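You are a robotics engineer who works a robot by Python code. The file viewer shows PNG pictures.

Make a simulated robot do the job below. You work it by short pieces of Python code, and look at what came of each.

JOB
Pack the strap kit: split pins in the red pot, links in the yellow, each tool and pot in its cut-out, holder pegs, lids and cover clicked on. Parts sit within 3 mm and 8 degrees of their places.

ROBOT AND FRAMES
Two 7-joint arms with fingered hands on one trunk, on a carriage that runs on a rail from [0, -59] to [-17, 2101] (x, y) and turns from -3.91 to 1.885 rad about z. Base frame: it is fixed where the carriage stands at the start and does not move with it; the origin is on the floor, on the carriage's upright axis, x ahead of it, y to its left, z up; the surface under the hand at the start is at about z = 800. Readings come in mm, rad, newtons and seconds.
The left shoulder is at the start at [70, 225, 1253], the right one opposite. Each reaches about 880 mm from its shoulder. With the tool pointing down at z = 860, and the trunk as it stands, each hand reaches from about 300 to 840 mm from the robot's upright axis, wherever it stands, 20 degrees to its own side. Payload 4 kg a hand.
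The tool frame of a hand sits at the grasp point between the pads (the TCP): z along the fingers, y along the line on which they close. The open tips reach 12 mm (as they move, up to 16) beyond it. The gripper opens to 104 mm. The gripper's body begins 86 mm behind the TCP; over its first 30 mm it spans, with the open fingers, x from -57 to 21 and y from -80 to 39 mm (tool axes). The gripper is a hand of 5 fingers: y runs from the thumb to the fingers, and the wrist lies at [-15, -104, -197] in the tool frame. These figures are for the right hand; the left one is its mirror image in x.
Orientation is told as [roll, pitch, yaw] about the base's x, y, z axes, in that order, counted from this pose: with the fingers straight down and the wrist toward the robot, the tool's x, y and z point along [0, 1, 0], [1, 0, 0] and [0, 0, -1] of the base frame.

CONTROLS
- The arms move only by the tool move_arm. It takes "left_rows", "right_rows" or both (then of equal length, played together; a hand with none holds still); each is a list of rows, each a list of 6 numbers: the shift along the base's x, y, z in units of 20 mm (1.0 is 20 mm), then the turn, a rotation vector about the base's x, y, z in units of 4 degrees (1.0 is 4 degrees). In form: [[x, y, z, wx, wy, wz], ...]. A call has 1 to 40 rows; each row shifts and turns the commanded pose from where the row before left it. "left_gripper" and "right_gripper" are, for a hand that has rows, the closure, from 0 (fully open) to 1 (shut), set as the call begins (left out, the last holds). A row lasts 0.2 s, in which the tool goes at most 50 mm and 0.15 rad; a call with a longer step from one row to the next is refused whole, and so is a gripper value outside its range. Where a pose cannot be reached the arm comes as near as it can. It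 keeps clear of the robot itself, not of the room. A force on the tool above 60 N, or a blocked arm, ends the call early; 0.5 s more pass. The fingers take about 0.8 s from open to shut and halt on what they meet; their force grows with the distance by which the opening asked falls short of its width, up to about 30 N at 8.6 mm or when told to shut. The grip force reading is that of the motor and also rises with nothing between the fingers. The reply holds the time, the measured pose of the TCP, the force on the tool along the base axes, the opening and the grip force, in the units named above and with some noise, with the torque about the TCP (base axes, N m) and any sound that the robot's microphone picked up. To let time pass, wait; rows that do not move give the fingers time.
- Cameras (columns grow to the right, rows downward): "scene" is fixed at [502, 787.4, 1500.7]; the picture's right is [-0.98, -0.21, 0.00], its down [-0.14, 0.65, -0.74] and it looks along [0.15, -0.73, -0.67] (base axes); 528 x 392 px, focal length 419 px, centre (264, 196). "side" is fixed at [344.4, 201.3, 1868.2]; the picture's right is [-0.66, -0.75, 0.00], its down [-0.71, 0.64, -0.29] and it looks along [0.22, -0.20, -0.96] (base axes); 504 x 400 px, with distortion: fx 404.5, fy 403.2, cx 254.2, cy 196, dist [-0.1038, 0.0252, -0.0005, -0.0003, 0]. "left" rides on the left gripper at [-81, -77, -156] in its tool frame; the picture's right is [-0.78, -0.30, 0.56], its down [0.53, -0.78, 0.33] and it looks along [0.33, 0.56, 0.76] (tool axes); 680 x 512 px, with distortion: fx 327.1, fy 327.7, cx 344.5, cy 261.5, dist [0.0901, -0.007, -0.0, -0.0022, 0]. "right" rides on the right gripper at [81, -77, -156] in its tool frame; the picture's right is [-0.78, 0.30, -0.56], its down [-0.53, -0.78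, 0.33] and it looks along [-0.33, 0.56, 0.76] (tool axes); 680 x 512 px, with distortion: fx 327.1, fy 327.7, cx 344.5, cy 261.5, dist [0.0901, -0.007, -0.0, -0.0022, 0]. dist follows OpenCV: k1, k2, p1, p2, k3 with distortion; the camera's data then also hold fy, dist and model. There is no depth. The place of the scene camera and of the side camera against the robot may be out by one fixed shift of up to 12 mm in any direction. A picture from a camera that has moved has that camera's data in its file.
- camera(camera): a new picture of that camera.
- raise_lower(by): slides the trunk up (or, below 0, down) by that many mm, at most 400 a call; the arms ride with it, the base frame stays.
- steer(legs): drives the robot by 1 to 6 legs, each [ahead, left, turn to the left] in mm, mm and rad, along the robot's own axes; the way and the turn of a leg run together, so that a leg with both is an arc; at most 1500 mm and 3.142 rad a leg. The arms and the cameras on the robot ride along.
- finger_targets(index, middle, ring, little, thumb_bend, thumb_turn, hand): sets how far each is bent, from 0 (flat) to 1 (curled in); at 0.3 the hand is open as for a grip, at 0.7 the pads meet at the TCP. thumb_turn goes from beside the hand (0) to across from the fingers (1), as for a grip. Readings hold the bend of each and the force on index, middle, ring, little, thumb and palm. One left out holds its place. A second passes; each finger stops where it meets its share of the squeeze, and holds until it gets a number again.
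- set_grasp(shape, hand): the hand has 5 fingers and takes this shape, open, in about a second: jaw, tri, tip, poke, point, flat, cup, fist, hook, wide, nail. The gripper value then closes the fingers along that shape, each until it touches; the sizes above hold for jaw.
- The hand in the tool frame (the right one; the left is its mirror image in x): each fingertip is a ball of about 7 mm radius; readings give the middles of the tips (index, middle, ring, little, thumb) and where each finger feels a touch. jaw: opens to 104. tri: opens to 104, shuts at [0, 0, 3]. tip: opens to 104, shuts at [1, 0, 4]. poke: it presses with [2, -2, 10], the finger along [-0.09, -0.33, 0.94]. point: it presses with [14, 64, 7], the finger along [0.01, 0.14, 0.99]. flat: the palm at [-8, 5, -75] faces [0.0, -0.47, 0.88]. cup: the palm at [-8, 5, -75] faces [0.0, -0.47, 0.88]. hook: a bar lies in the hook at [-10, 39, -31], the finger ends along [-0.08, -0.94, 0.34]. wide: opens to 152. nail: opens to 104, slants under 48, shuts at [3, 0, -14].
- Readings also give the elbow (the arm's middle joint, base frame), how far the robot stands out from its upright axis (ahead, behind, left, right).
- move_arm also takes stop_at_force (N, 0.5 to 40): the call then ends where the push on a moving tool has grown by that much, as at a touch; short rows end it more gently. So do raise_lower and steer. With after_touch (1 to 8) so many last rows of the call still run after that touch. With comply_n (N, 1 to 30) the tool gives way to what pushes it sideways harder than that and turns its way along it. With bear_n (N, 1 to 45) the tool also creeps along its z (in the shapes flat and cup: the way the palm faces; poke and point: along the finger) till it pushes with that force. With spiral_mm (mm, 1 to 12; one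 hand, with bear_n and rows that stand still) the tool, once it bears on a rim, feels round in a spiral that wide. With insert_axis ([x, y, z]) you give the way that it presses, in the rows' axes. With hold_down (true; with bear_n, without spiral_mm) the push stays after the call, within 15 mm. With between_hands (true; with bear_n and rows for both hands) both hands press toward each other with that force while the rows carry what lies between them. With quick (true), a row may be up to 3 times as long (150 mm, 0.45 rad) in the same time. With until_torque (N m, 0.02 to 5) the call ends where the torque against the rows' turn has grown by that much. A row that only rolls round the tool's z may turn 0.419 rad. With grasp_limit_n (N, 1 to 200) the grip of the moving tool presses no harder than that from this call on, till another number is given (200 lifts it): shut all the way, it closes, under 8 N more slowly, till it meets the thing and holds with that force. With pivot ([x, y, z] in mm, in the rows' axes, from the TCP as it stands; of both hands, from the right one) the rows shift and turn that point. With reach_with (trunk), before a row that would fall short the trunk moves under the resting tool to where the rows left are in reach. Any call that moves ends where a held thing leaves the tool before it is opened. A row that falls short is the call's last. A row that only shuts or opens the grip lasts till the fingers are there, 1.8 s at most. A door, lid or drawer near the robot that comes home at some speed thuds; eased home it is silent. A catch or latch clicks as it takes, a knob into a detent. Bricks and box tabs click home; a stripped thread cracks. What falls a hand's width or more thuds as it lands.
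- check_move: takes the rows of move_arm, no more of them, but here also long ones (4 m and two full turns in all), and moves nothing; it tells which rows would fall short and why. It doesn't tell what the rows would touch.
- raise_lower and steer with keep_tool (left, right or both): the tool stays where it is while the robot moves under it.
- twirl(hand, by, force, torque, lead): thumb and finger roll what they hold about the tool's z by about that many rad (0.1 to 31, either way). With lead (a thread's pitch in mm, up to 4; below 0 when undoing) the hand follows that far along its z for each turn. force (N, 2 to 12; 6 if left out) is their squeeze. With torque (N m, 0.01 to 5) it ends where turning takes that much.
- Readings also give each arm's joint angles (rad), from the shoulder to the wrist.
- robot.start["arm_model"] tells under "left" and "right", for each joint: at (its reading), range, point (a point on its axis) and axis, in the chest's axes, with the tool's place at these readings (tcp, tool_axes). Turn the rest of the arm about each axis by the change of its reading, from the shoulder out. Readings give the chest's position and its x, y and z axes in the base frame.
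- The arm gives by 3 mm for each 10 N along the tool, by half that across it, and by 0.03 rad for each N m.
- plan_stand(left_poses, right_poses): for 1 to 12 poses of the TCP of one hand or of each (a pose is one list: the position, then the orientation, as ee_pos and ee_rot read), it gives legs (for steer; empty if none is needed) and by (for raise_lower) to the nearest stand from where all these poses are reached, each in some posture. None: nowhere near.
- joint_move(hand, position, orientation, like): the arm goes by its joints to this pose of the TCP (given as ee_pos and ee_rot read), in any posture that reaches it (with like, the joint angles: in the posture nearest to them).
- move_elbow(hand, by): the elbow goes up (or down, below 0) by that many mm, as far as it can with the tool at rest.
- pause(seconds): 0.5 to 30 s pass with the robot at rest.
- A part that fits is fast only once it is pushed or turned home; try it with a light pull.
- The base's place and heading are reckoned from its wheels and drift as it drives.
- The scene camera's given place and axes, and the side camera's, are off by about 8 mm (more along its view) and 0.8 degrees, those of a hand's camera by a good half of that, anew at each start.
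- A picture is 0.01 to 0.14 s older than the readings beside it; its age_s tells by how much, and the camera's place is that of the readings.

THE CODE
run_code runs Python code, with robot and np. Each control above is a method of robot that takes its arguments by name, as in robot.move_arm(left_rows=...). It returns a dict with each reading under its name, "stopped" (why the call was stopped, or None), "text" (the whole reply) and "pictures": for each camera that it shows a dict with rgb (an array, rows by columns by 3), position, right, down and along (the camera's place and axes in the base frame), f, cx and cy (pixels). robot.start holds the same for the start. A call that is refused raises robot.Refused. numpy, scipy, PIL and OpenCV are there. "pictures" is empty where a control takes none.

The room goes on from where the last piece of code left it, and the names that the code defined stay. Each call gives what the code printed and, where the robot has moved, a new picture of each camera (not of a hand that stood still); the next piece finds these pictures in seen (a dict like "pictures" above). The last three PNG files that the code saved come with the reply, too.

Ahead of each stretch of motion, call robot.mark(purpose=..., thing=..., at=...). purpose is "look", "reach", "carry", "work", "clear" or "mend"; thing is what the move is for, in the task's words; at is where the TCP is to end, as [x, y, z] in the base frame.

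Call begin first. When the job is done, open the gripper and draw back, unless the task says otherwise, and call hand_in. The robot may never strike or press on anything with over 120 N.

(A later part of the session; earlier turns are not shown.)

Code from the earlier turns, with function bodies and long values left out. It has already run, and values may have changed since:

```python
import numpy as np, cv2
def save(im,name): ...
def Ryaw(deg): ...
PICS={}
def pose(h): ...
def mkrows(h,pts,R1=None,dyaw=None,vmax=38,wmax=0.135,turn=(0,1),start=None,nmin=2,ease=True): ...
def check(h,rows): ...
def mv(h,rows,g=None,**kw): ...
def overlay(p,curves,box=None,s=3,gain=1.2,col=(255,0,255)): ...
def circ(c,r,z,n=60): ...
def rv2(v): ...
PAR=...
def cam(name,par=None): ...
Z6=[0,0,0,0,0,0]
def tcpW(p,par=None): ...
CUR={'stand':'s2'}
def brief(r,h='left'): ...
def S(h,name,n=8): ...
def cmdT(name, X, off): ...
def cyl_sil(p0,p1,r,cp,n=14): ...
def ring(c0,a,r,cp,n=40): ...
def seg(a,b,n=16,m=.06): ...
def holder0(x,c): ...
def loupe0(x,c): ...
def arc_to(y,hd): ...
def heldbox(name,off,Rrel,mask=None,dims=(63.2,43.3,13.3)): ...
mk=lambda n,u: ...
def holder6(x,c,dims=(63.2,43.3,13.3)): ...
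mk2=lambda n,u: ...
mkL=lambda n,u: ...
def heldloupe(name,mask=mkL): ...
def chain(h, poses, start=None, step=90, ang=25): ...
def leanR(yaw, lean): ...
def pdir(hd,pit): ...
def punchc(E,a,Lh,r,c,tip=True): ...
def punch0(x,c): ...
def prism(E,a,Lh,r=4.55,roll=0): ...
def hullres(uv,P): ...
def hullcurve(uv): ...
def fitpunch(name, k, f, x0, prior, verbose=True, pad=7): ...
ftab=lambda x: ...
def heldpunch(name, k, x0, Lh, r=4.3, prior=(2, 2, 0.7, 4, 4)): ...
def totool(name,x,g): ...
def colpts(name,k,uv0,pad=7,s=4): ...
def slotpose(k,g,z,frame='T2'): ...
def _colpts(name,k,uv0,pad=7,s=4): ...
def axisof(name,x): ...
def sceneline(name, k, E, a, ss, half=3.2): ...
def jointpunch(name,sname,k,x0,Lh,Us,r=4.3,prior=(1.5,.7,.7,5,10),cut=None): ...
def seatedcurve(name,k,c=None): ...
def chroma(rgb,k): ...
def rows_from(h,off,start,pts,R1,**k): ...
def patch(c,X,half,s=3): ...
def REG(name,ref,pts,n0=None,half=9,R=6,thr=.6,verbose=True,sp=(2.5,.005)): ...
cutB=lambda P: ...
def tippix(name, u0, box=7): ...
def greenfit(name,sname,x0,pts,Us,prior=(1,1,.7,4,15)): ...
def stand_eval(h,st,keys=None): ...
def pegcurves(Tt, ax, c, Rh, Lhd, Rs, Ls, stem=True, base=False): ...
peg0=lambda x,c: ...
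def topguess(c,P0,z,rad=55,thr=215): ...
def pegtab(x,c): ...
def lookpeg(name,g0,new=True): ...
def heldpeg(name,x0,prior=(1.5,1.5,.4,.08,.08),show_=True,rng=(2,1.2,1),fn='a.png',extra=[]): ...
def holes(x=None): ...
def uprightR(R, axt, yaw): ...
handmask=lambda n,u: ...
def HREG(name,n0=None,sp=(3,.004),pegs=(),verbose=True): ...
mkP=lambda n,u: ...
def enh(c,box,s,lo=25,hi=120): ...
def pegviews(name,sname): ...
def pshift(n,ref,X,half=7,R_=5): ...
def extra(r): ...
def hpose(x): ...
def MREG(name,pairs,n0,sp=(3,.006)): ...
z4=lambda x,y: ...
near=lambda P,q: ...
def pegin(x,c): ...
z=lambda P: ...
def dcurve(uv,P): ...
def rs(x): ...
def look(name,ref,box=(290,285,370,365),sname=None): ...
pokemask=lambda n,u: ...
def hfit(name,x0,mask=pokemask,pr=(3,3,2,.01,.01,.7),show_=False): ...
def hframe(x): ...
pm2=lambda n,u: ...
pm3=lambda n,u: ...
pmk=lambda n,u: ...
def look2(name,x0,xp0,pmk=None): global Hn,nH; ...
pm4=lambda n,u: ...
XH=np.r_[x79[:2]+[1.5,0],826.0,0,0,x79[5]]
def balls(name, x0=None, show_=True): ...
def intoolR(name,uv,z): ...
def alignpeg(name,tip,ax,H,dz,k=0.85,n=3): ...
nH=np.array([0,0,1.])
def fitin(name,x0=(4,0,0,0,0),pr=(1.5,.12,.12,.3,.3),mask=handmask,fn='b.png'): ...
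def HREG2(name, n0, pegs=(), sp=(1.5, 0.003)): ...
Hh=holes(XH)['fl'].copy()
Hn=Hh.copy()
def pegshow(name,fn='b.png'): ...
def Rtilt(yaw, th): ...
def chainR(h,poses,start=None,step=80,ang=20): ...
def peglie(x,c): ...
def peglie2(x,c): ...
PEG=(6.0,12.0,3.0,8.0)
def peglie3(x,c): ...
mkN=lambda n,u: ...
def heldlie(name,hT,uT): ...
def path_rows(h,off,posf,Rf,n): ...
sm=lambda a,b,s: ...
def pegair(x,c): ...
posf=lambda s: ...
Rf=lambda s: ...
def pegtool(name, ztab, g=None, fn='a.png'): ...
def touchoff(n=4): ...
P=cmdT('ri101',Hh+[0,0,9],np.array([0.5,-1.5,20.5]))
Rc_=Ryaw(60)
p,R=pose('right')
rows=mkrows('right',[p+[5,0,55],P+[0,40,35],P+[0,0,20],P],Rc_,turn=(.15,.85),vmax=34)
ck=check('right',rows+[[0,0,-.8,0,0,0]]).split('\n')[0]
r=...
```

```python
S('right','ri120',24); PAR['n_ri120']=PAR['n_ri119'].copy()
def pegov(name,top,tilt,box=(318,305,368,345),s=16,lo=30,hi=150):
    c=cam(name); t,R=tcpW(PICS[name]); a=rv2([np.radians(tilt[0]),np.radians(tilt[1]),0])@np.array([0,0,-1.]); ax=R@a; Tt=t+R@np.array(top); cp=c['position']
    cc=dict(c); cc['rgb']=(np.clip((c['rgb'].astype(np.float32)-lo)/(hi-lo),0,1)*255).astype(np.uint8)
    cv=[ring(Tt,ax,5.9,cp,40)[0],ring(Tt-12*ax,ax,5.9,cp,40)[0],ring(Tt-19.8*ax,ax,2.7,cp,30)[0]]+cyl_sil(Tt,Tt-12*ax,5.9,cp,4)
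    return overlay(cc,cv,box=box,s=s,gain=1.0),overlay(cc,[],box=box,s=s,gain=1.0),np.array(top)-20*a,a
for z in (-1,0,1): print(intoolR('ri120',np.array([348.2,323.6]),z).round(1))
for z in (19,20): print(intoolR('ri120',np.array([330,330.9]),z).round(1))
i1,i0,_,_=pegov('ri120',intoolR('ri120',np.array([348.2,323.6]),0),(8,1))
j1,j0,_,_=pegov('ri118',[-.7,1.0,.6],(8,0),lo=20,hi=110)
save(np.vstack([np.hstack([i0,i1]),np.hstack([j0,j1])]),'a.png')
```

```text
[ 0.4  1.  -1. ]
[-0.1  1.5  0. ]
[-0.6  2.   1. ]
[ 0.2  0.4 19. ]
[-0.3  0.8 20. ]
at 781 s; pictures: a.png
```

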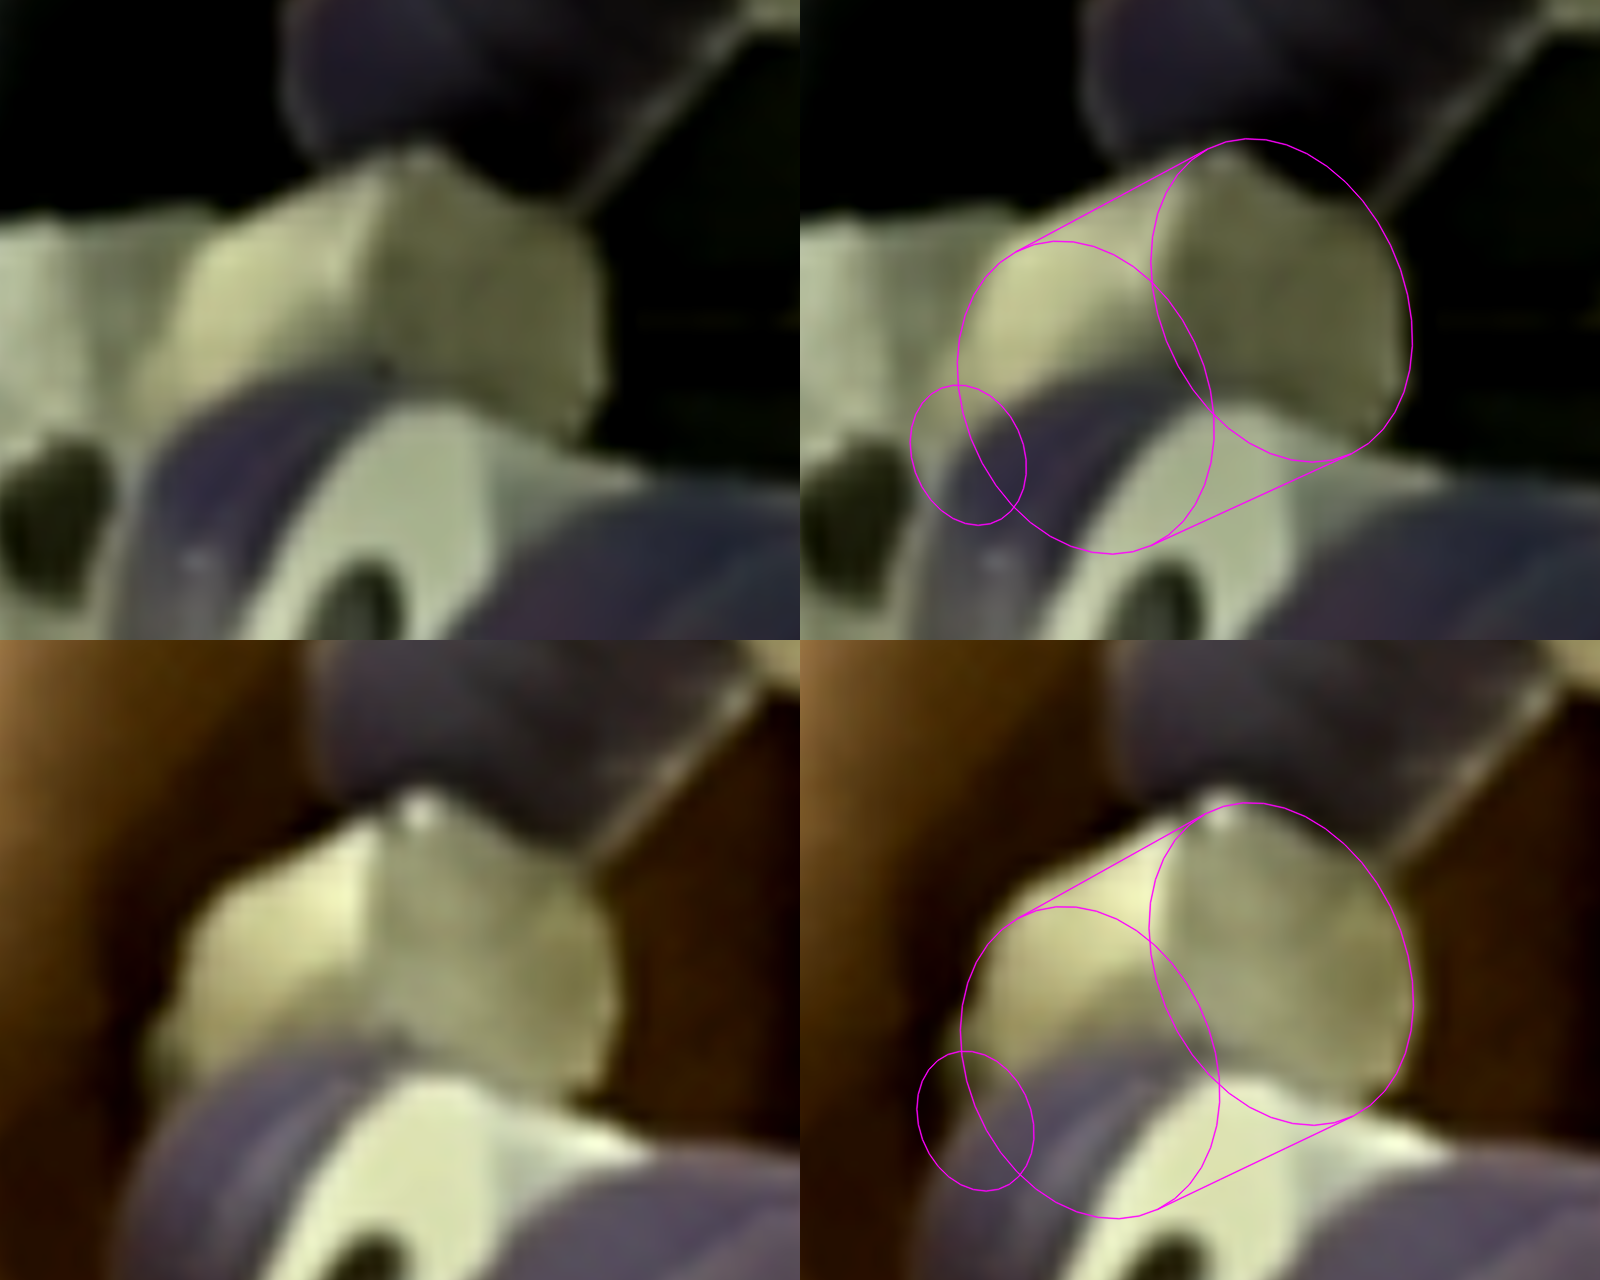

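```python
tipT=np.array([0.05,0.2,19.7]); axT=np.array([0.0,1.15,-20]); axT/=np.linalg.norm(axT)
def pegshow(name,fn='b.png',lo=25,hi=170):
    c=cam(name); t,R=tcpW(PICS[name]); tip=t+R@tipT; ax=R@axT; print('tcp',t.round(1),'ax',ax.round(3),'d',(Hh-tip).round(1))
    cc=dict(c); cc['rgb']=(np.clip((c['rgb'].astype(np.float32)-lo)/(hi-lo),0,1)*255).astype(np.uint8)
    save(overlay(cc,[m[0] for m in holder6(XH,c)][:4]+[m_[0] for m_ in pegcurves(tip+ax*20,ax,c,*PEG,stem=False)]+[ring(tip,ax,2.95,c['position'],24)[0],circ(Hh,3.2,826)],box=(300,290,375,360),s=12,gain=1.0),fn); return tip,ax
t,R=tcpW(PICS['ri119']); tip=t+R@tipT; ax=R@axT; print((Hh-tip).round(1))
rows,X1=alignpeg('ri119',tip,ax,Hh,3.2,k=1.0)
r=mv('right',rows+[Z6]); brief(r,'right')
S('right','ri121',12); HREG2('ri121',PAR['n_ri119'],('nl','nr','fl')); tip,ax=pegshow('ri121')
```

```text
[-0.8 -2.4 -8.7]
782.4 stop None | pos [492.5, 136.1, 844.9] w 7.7 g 11.1 ff [11.0, 0.0, 11.0] dist 20.7 tips [3.1, 11.1, 3.3] [0.7, -9.5, 3.0] F [-0.1, 0.5, 0.7] touch [[2.2, 6.7, 3.3], None, None, None, [1.2, -4.9, 2.9]] {}
fit [-1.04, -0.33, -0.15, -0.0, -0.0, 0.0] n 74 med 0.13
tcp [499.9 132.6 849.5] ax [0.    0.001 1.   ] d [-0.4  1.1 -3.9]
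at 782 s; pictures: scene, right, side, b.png
```

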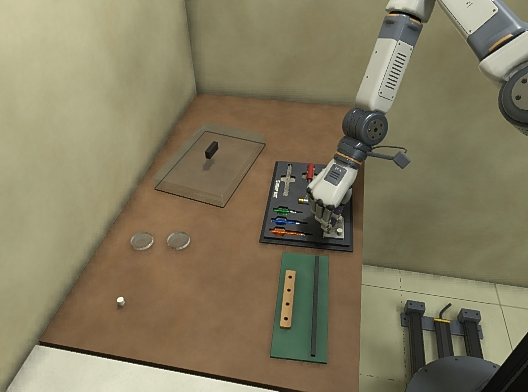

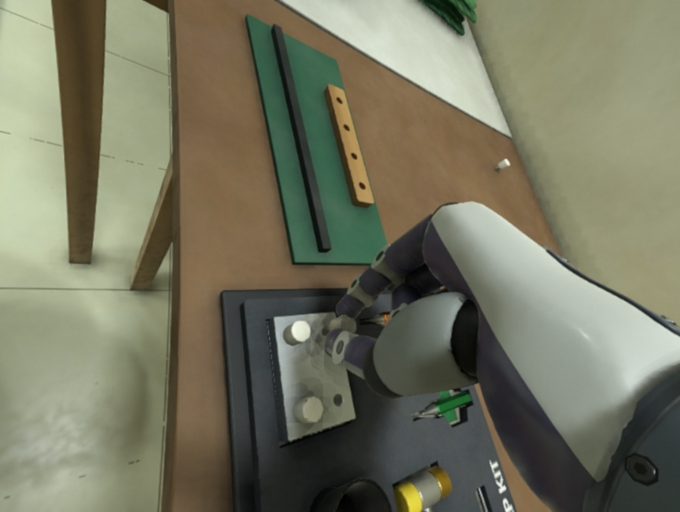

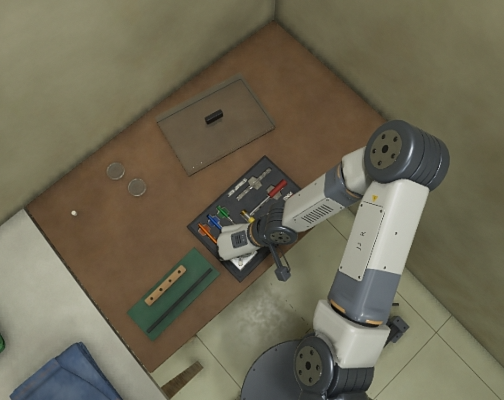

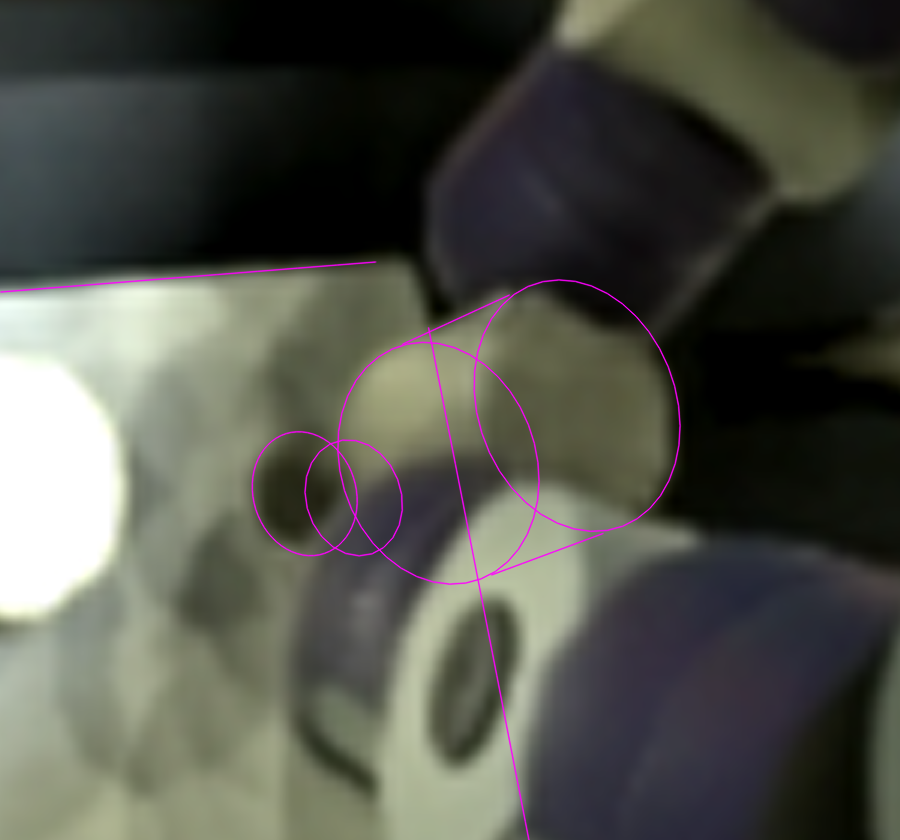

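```python
robot.mark(purpose='work',thing='holder peg',at=[492.2,137,833])
r=mv('right',[[-.01,.015,-.07,0,0,0],[-.005,.01,-.06,0,0,0],Z6],stop_at_force=2.2); brief(r,'right')
S('right','ri122',12); HREG2('ri122',PAR['n_ri121'],('nl','nr','fl')); tip,ax=pegshow('ri122')
```

```text
783.2 stop None | pos [493.1, 136.1, 842.6] w 7.7 g 10.7 ff [11.0, 0.0, 10.9] dist 20.7 tips [3.1, 11.1, 3.3] [0.7, -9.5, 3.0] F [0.2, -0.1, -0.3] touch [[2.3, 7.3, 2.6], None, None, None, [1.0, -5.0, 2.6]] {}
fit [0.19, 0.43, 0.13, 0.0, -0.0, 0.0] n 72 med 0.11
tcp [499.9 132.7 846.9] ax [0.001 0.002 1.   ] d [-0.4  1.  -1.3]
at 783 s; pictures: scene, side, b.png
```

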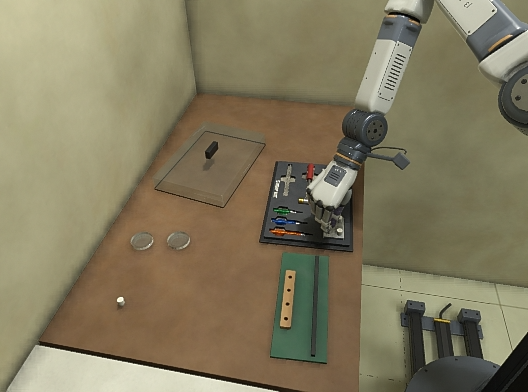

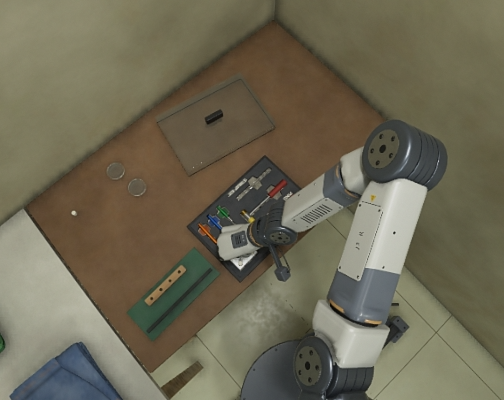

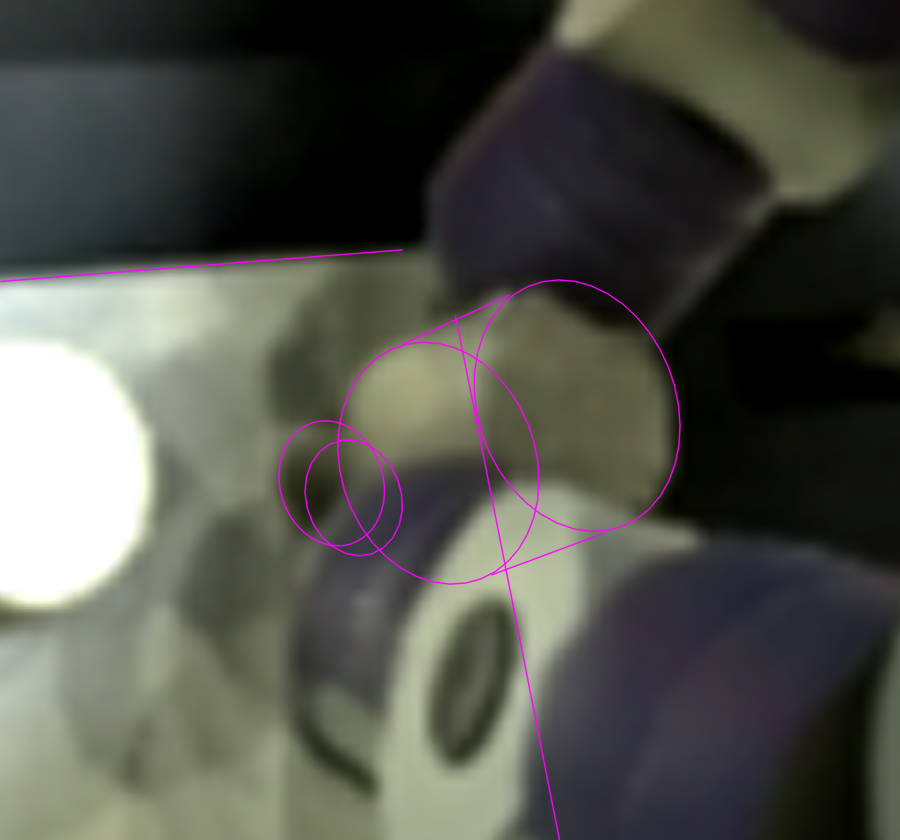

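```python
r=mv('right',[[-.025,.022,0,0,0,0],Z6]); brief(r,'right')
S('right','ri123',12); HREG2('ri123',PAR['n_ri122'],('nl','nr','fl')); tip,ax=pegshow('ri123')
```

```text
783.7 stop None | pos [491.4, 137.2, 842.0] w 7.7 g 11.0 ff [10.9, 0.1, 11.0] dist 20.7 tips [3.1, 11.1, 3.3] [0.7, -9.5, 3.0] F [-0.4, -0.1, -0.6] touch [[2.4, 7.2, 3.3], None, None, None, [1.9, -5.7, 3.3]] {}
fit [0.39, 0.28, -0.34, 0.0, -0.0, 0.0] n 71 med 0.13
tcp [498.8 133.2 846.8] ax [0.001 0.003 1.   ] d [ 0.8  0.5 -1.1]
at 784 s; pictures: scene, side, b.png
```

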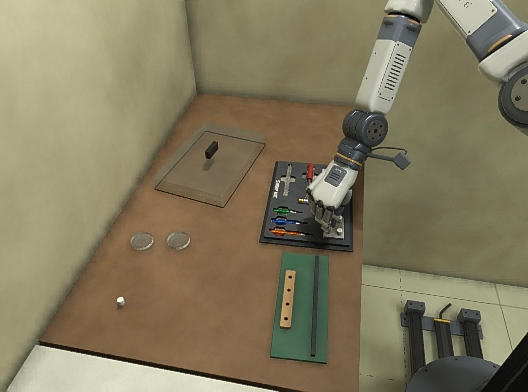

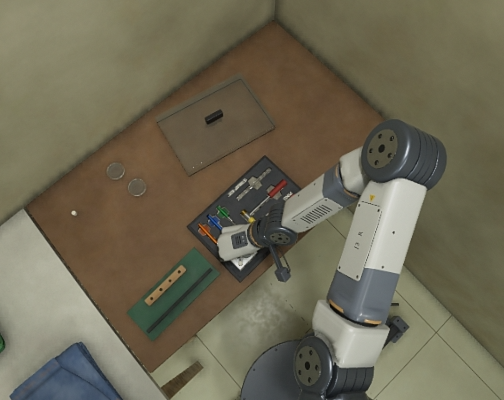

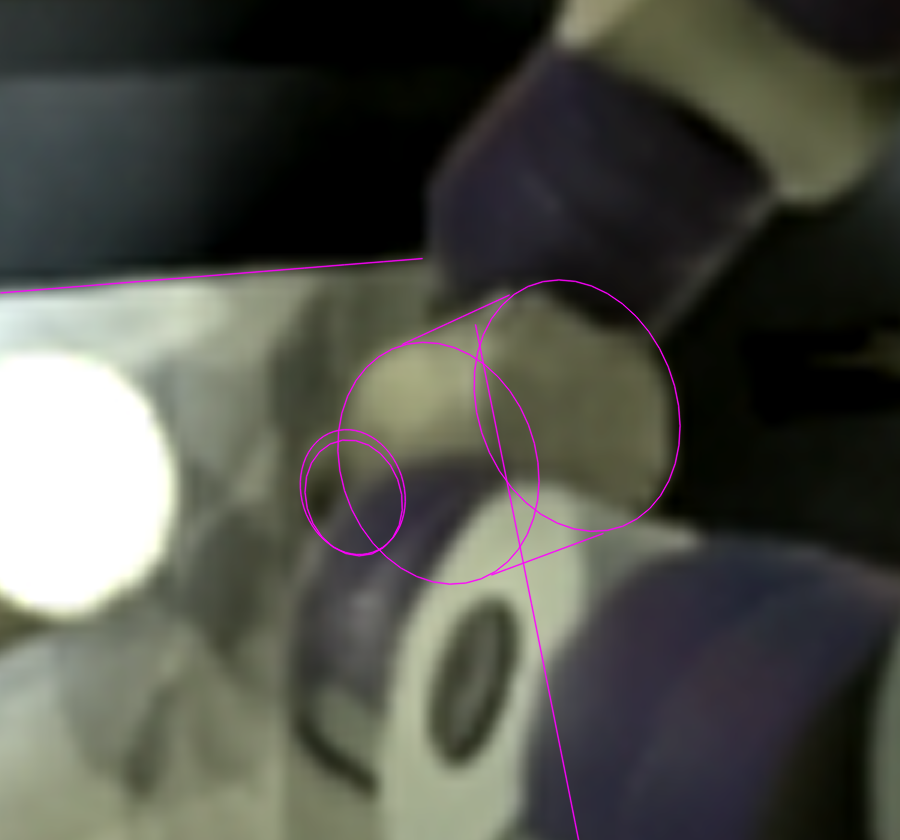

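```python
r=mv('right',[[0,0.003,-.035,0,0,0]]*7,stop_at_force=2.4); brief(r,'right'); print(extra(r),touchoff(0) if r.get('right_touch') else None)
S('right','ri124',12); HREG2('ri124',PAR['n_ri123'],('nl','nr','fl')); tip,ax=pegshow('ri124')
```

```text
785.6 stop stopped in row 7 (right hand): the force on the tool changed by as much as was asked; the commanded pose now lies on the row's line, as far along as the tool got | pos [492.6, 137.3, 839.7] w 7.7 g 10.4 ff [11.2, 0.0, 11.1] dist 20.7 tips [3.1, 11.1, 3.3] [0.7, -9.5, 3.0] F [-0.1, -0.4, -0.3] touch [[1.8, 6.9, 3.2], None, None, None, [1.4, -5.1, 3.0]] {}
["stopped in row 7 (right hand): the force on the tool changed by as much as was asked; the commanded pose now lies on the row's line, as far along as the tool got"] (array([-1.3, -4.2, -0.1]), array([0.7, 4.4, 0. ]))
fit [0.18, -0.82, 0.94, 0.0, -0.0, 0.0] n 72 med 0.13
tcp [499.4 133.7 844. ] ax [0.001 0.003 1.   ] d [ 0.2 -0.   1.7]
at 786 s; pictures: scene, side, b.png
```

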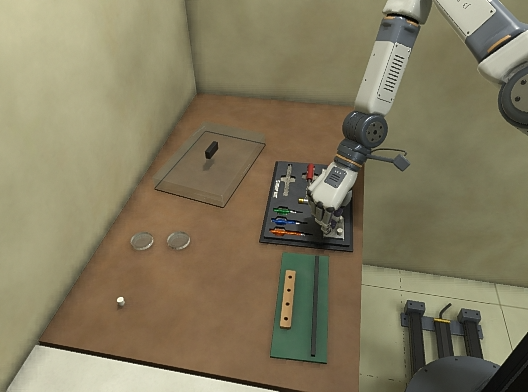

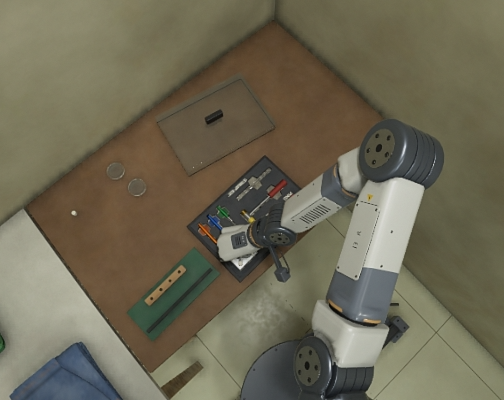

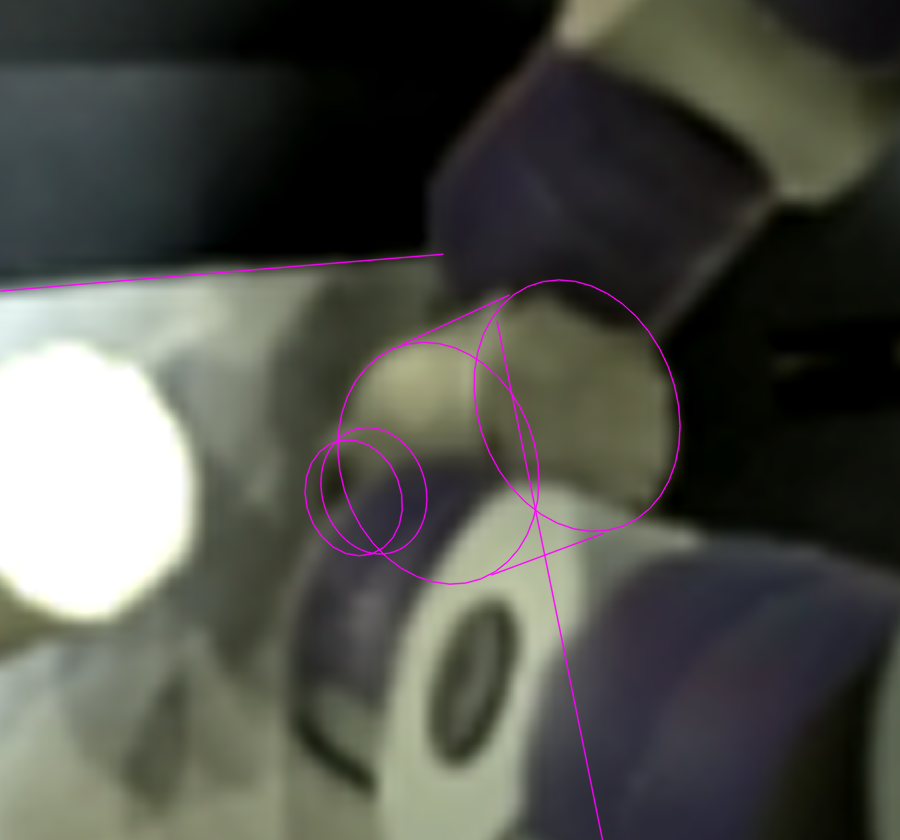

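```python
r=mv('right',[Z6]*7,bear_n=9,insert_axis=[0,0,-1]); brief(r,'right'); print(extra(r),r['right_ft_force'],touchoff(0) if r.get('right_touch') else None)
S('right','ri125',12); HREG2('ri125',PAR['n_ri124'],('nl','nr','fl')); tip,ax=pegshow('ri125')
```

```text
787.3 stop None | pos [491.6, 137.8, 833.6] w 8.3 g 11.1 ff [11.6, 0.1, 13.2] dist 21.4 tips [3.1, 11.1, 3.3] [1.7, -10.3, 3.5] F [0.02, -0.52, 5.28] touch [[1.4, 6.6, 3.3], None, None, None, [1.0, -5.9, 4.1]] {}
[] [-0.1, -0.5, 5.9] (array([-1.7, -4.5,  0. ]), array([-0.7,  4.4,  0.6]))
fit [-0.48, 0.96, -0.82, 0.0, 0.0, -0.0] n 68 med 0.15
tcp [499.3 134.1 839.2] ax [0.001 0.004 1.   ] d [ 0.3 -0.3  6.5]
at 787 s; pictures: scene, right, side, b.png
```

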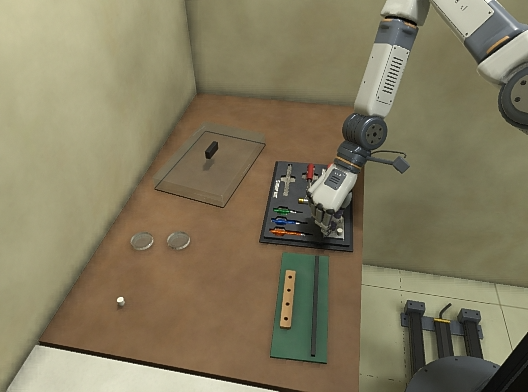

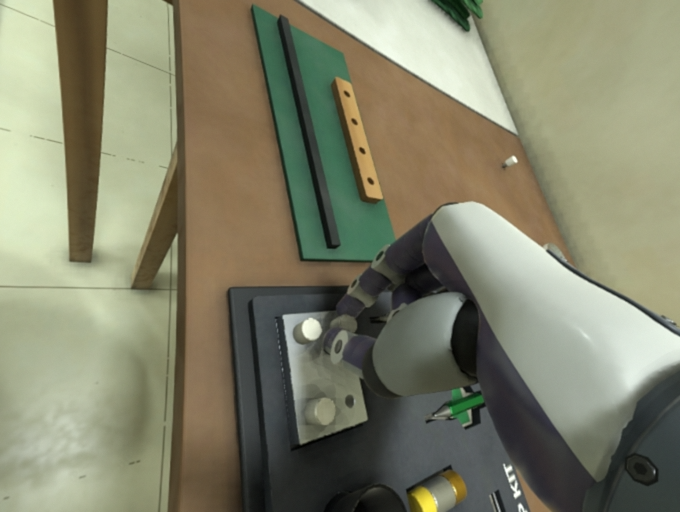

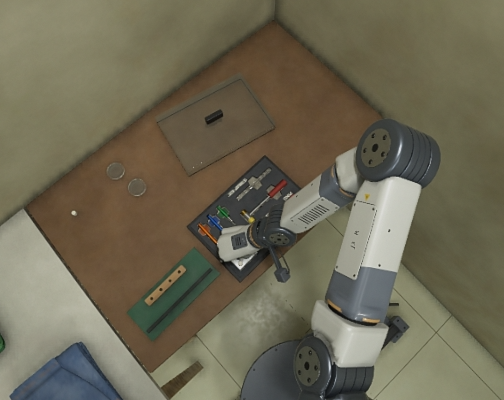

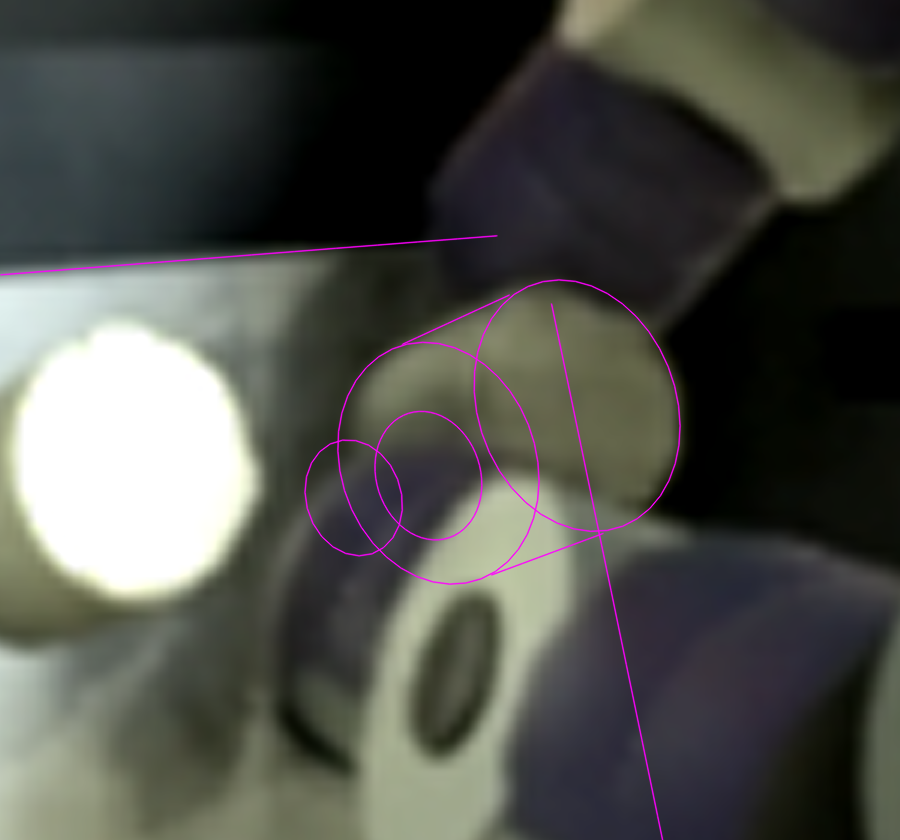

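```python
r=mv('right',[Z6]*6,bear_n=13,insert_axis=[0,0,-1]); brief(r,'right'); print(extra(r),r['right_ft_force'],touchoff(0) if r.get('right_touch') else None)
S('right','ri126',12); HREG2('ri126',PAR['n_ri125'],('nl','nr','fl')); tip,ax=pegshow('ri126')
```

```text
788.7 stop None | pos [491.1, 137.7, 833.3] w 8.4 g 11.3 ff [11.5, 0.1, 19.7] dist 21.4 tips [3.1, 11.1, 3.3] [1.7, -10.3, 3.5] F [0.01, -1.5, 11.46] touch [[1.7, 6.8, 3.0], None, None, None, [2.8, -7.9, 7.2]] {}
[] [-0.2, -1.2, 12.9] (array([-1.4, -4.3, -0.3]), array([1.1, 2.4, 3.7]))
fit [0.08, -0.32, -0.04, 0.0, -0.0, -0.0] n 66 med 0.11
tcp [498.6 133.9 839. ] ax [0.    0.005 1.   ] d [ 0.9 -0.1  6.7]
at 789 s; pictures: scene, side, b.png
```

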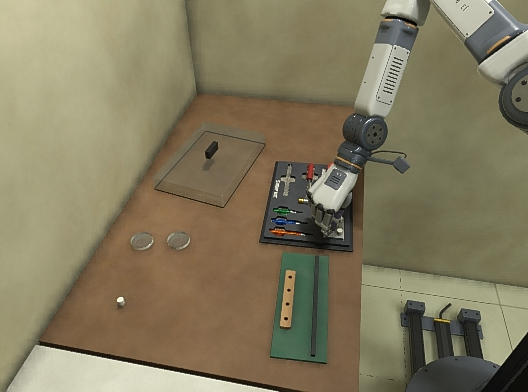

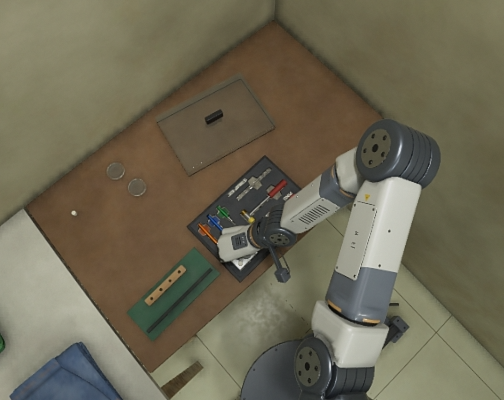

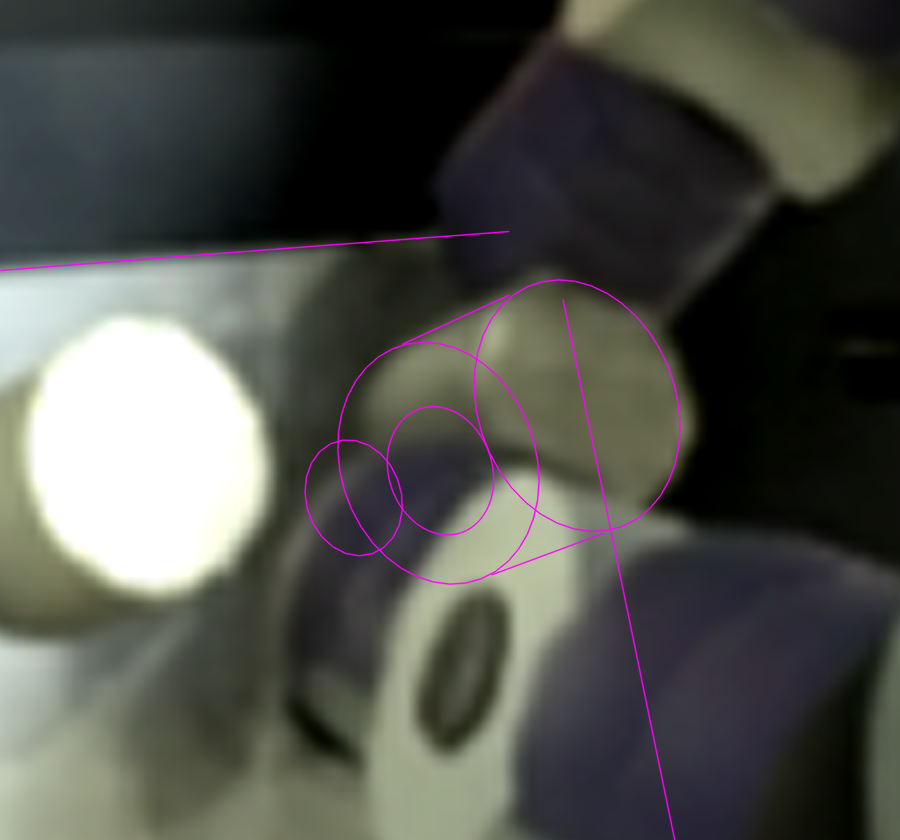

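```python
offTh=np.array([3.0,-21.0,11.9])
r=mv('right',[[0,0,.2,0,0,0],Z6]); print(r['right_ft_force'])
if r['right_ft_force'][2]<5.5:
    r=mv('right',[Z6,Z6],g=0.80); brief(r,'right')
    S('right','ri127'); HREG2('ri127',PAR['n_ri126'],('nl','nr','fl')); c=cam('ri127')
    def pegin(x,c):
        ax=rv2([x[1],x[2],0])@nH; return pegcurves(Hn+np.r_[x[3],x[4],0]+ax*(20-x[0]),ax,c,5.9,12,3,8,stem=False)
    save(overlay(c,[m[0] for m in pegin([6,0,0,0,0],c)],box=(300,290,380,360),s=11,gain=1.5),'b.png')
    if r.get('right_touch') is None:
        P1=cmdT('ri127',np.r_[Hh[:2],826+14+3.5],offTh); p0,Rs=pose('right'); print(P1-p0)
        robot.mark(purpose='work',thing='holder peg',at=[float(v) for v in P1-[0,0,5.5]])
        r=mv('right',mkrows('right',[p0+[0,0,24],P1+[0,0,6],P1],nmin=5)+[Z6]); brief(r,'right')
        S('right','ri128'); HREG2('ri128',PAR['n_ri127'],('nl','nr','fl')); c=cam('ri128'); t,R=tcpW(PICS['ri128']); print('nail',(t+R@offTh-Hh).round(1))
        save(overlay(c,[m[0] for m in holder6(XH,c)][:4]+[m[0] for m in pegin([6,0,0,0,0],c)],box=(280,320,370,400),s=10,gain=1.5),'a.png')
```

```text
[-0.3, 0.6, 2.6]
790.8 stop None | pos [491.5, 139.1, 835.0] w 21.1 g 0.1 ff [0.0, 0.0, 5.4] dist 36.8 tips [-0.7, 17.7, 4.4] [0.2, -19.1, 3.7] F [0.35, 0.36, 3.7] touch [None, None, None, None, [4.2, -21.3, 11.1]] {}
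fit [-0.03, -0.33, 0.36, 0.0, -0.0, 0.0] n 67 med 0.12
at 791 s; pictures: scene, right, side, b.png
```

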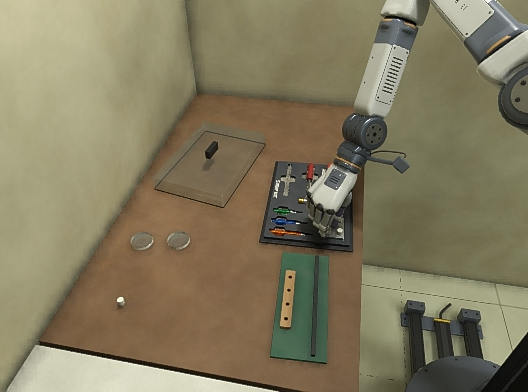

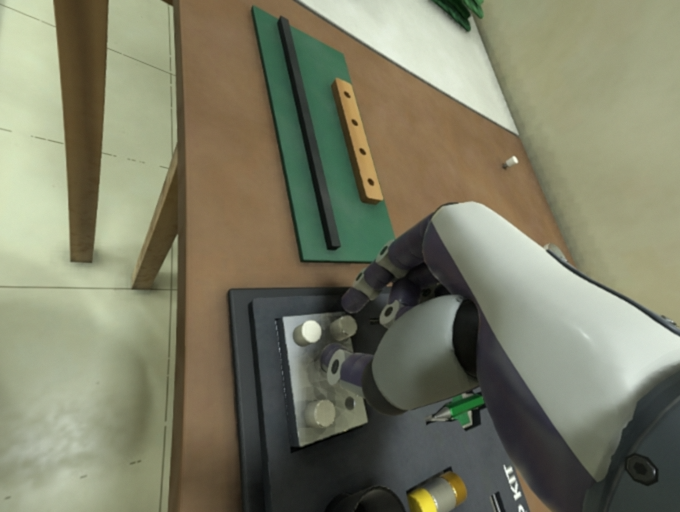

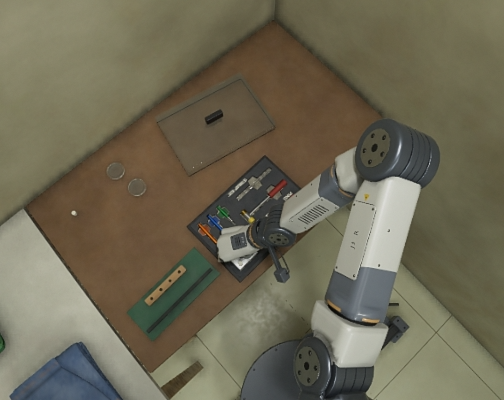

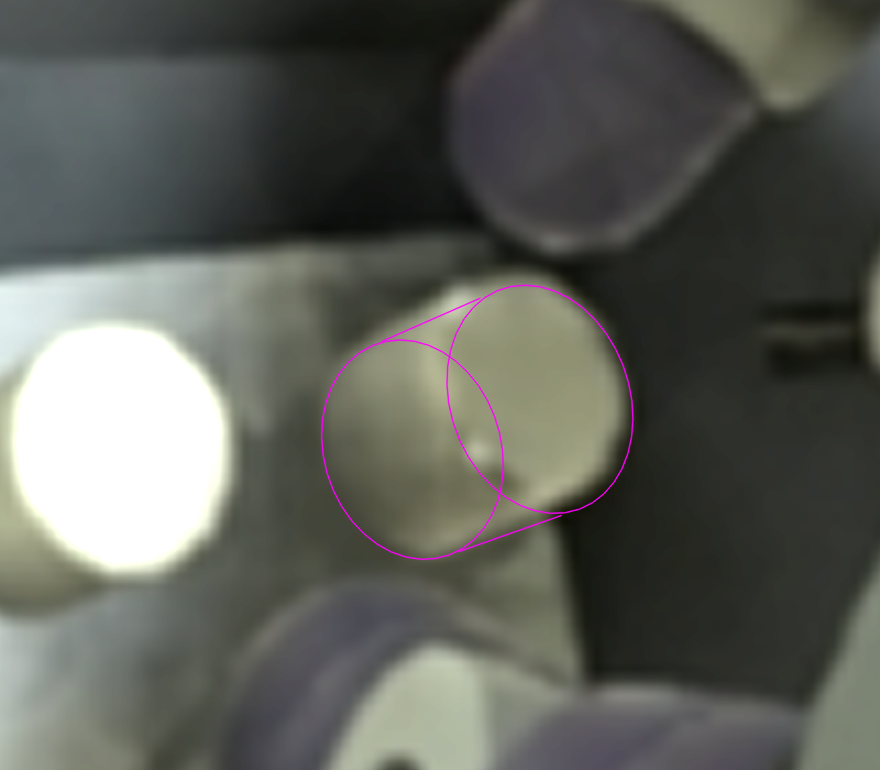

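```python
P1=cmdT('ri127',np.r_[Hh[:2]+[-.3,.5],826+14+3.5],offTh); p0,Rs=pose('right'); print(P1-p0)
robot.mark(purpose='work',thing='holder peg',at=[float(v) for v in P1-[0,0,5.5]])
rows=[[0,0,.3,0,0,0],[0,0,.55,0,0,0]]+mkrows('right',[p0+[0,0,24],P1+[0,0,5],P1+[0,0,1.2]],nmin=3,start=(p0+[0,0,17],Rs))
r=mv('right',rows+[Z6]); brief(r,'right')
S('right','ri128'); HREG2('ri128',PAR['n_ri127'],('nl','nr','fl')); c=cam('ri128'); t,R=tcpW(PICS['ri128']); print('nail',(t+R@offTh-Hh).round(1))
save(overlay(c,[m[0] for m in holder6(XH,c)][:4]+[m[0] for m in pegin([6,0,0,0,0],c)],box=(280,320,370,400),s=10,gain=1.5),'a.png')
```

```text
[13.15438444 16.59336763 16.88892465]
792.2 stop None | pos [506.9, 153.8, 850.8] w 17.5 g 0.0 ff [0.0, 0.0, 0.0] dist 36.2 tips [-0.7, 17.7, 4.4] [-0.1, -18.5, 4.0] F [0.2, -0.7, 1.3] touch None {}
fit [0.32, -0.56, 0.69, 0.0, 0.0, -0.0] n 83 med 0.09
nail [ 0.5 -1.3 16.5]
at 792 s; pictures: scene, right, side, a.png
```

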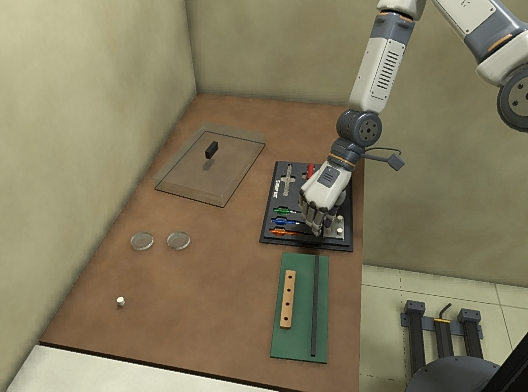

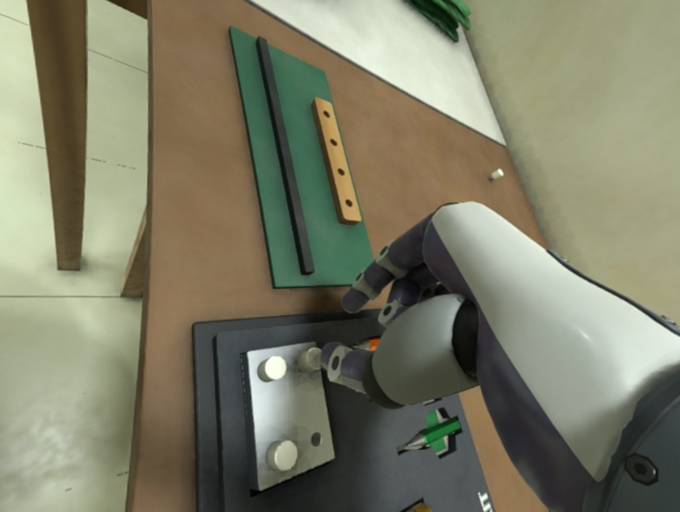

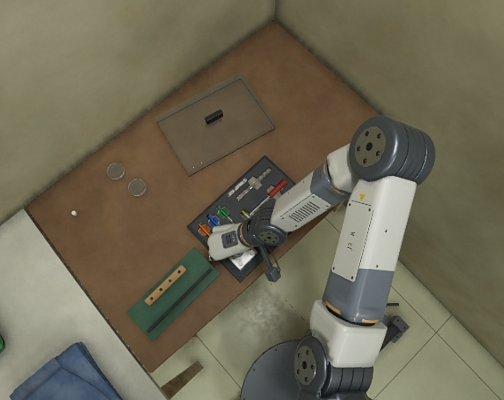

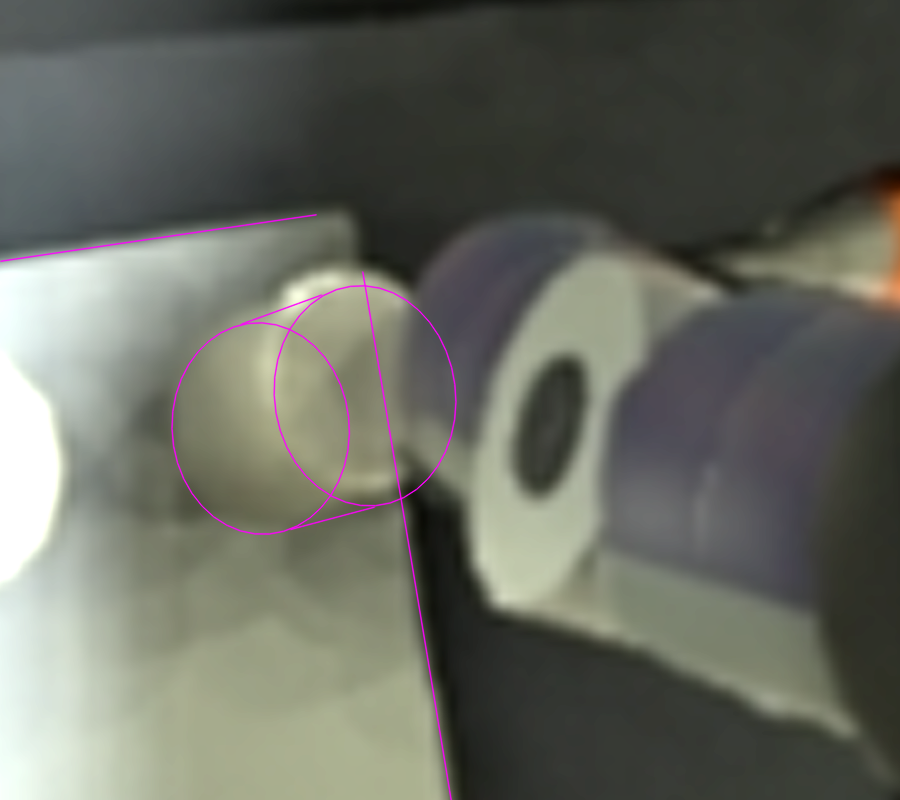

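```python
r=mv('right',[[-.03,.05,-.04,0,0,0],[-.01,.02,-.06,0,0,0],[0,0,-.06,0,0,0],[0,0,-.06,0,0,0]],stop_at_force=2.2); brief(r,'right')
r=mv('right',[Z6]*8,bear_n=14,insert_axis=[0,0,-1]); brief(r,'right'); print(r['right_ft_force'],extra(r))
S('right','ri129'); HREG2('ri129',PAR['n_ri128'],('nl','nr','fl')); c=cam('ri129'); t,R=tcpW(PICS['ri129']); print('nail',(t+R@offTh-Hh).round(1))
save(overlay(c,[m[0] for m in holder6(XH,c)][:4]+[m[0] for m in pegin([8,0,0,0,0],c)],box=(280,320,370,400),s=10,gain=1.5),'a.png')
```

```text
793.5 stop stopped in row 4 (right hand): the force on the tool changed by as much as was asked; the commanded pose now lies on the row's line, as far along as the tool got | pos [505.5, 155.5, 850.4] w 20.6 g 0.1 ff [0.0, 0.0, 0.0] dist 34.8 tips [-0.7, 17.7, 4.4] [-0.5, -17.1, 2.9] F [0.3, 0.0, 0.0] touch None {}
795.2 stop None | pos [504.7, 155.4, 847.9] w 19.0 g 0.0 ff [0.0, 0.0, 14.4] dist 34.8 tips [-0.7, 17.7, 4.4] [-0.5, -17.1, 2.9] F [0.08, -0.91, 11.66] touch [None, None, None, None, [3.0, -21.4, 11.8]] {'heard': 'snap'}
[0.8, -1.0, 14.6] ['heard: snap']
fit [-0.1, -0.19, 0.0, 0.0, 0.0, 0.0] n 83 med 0.1
nail [-0.3  0.7 12.1]
at 795 s; pictures: scene, right, side, a.png
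```

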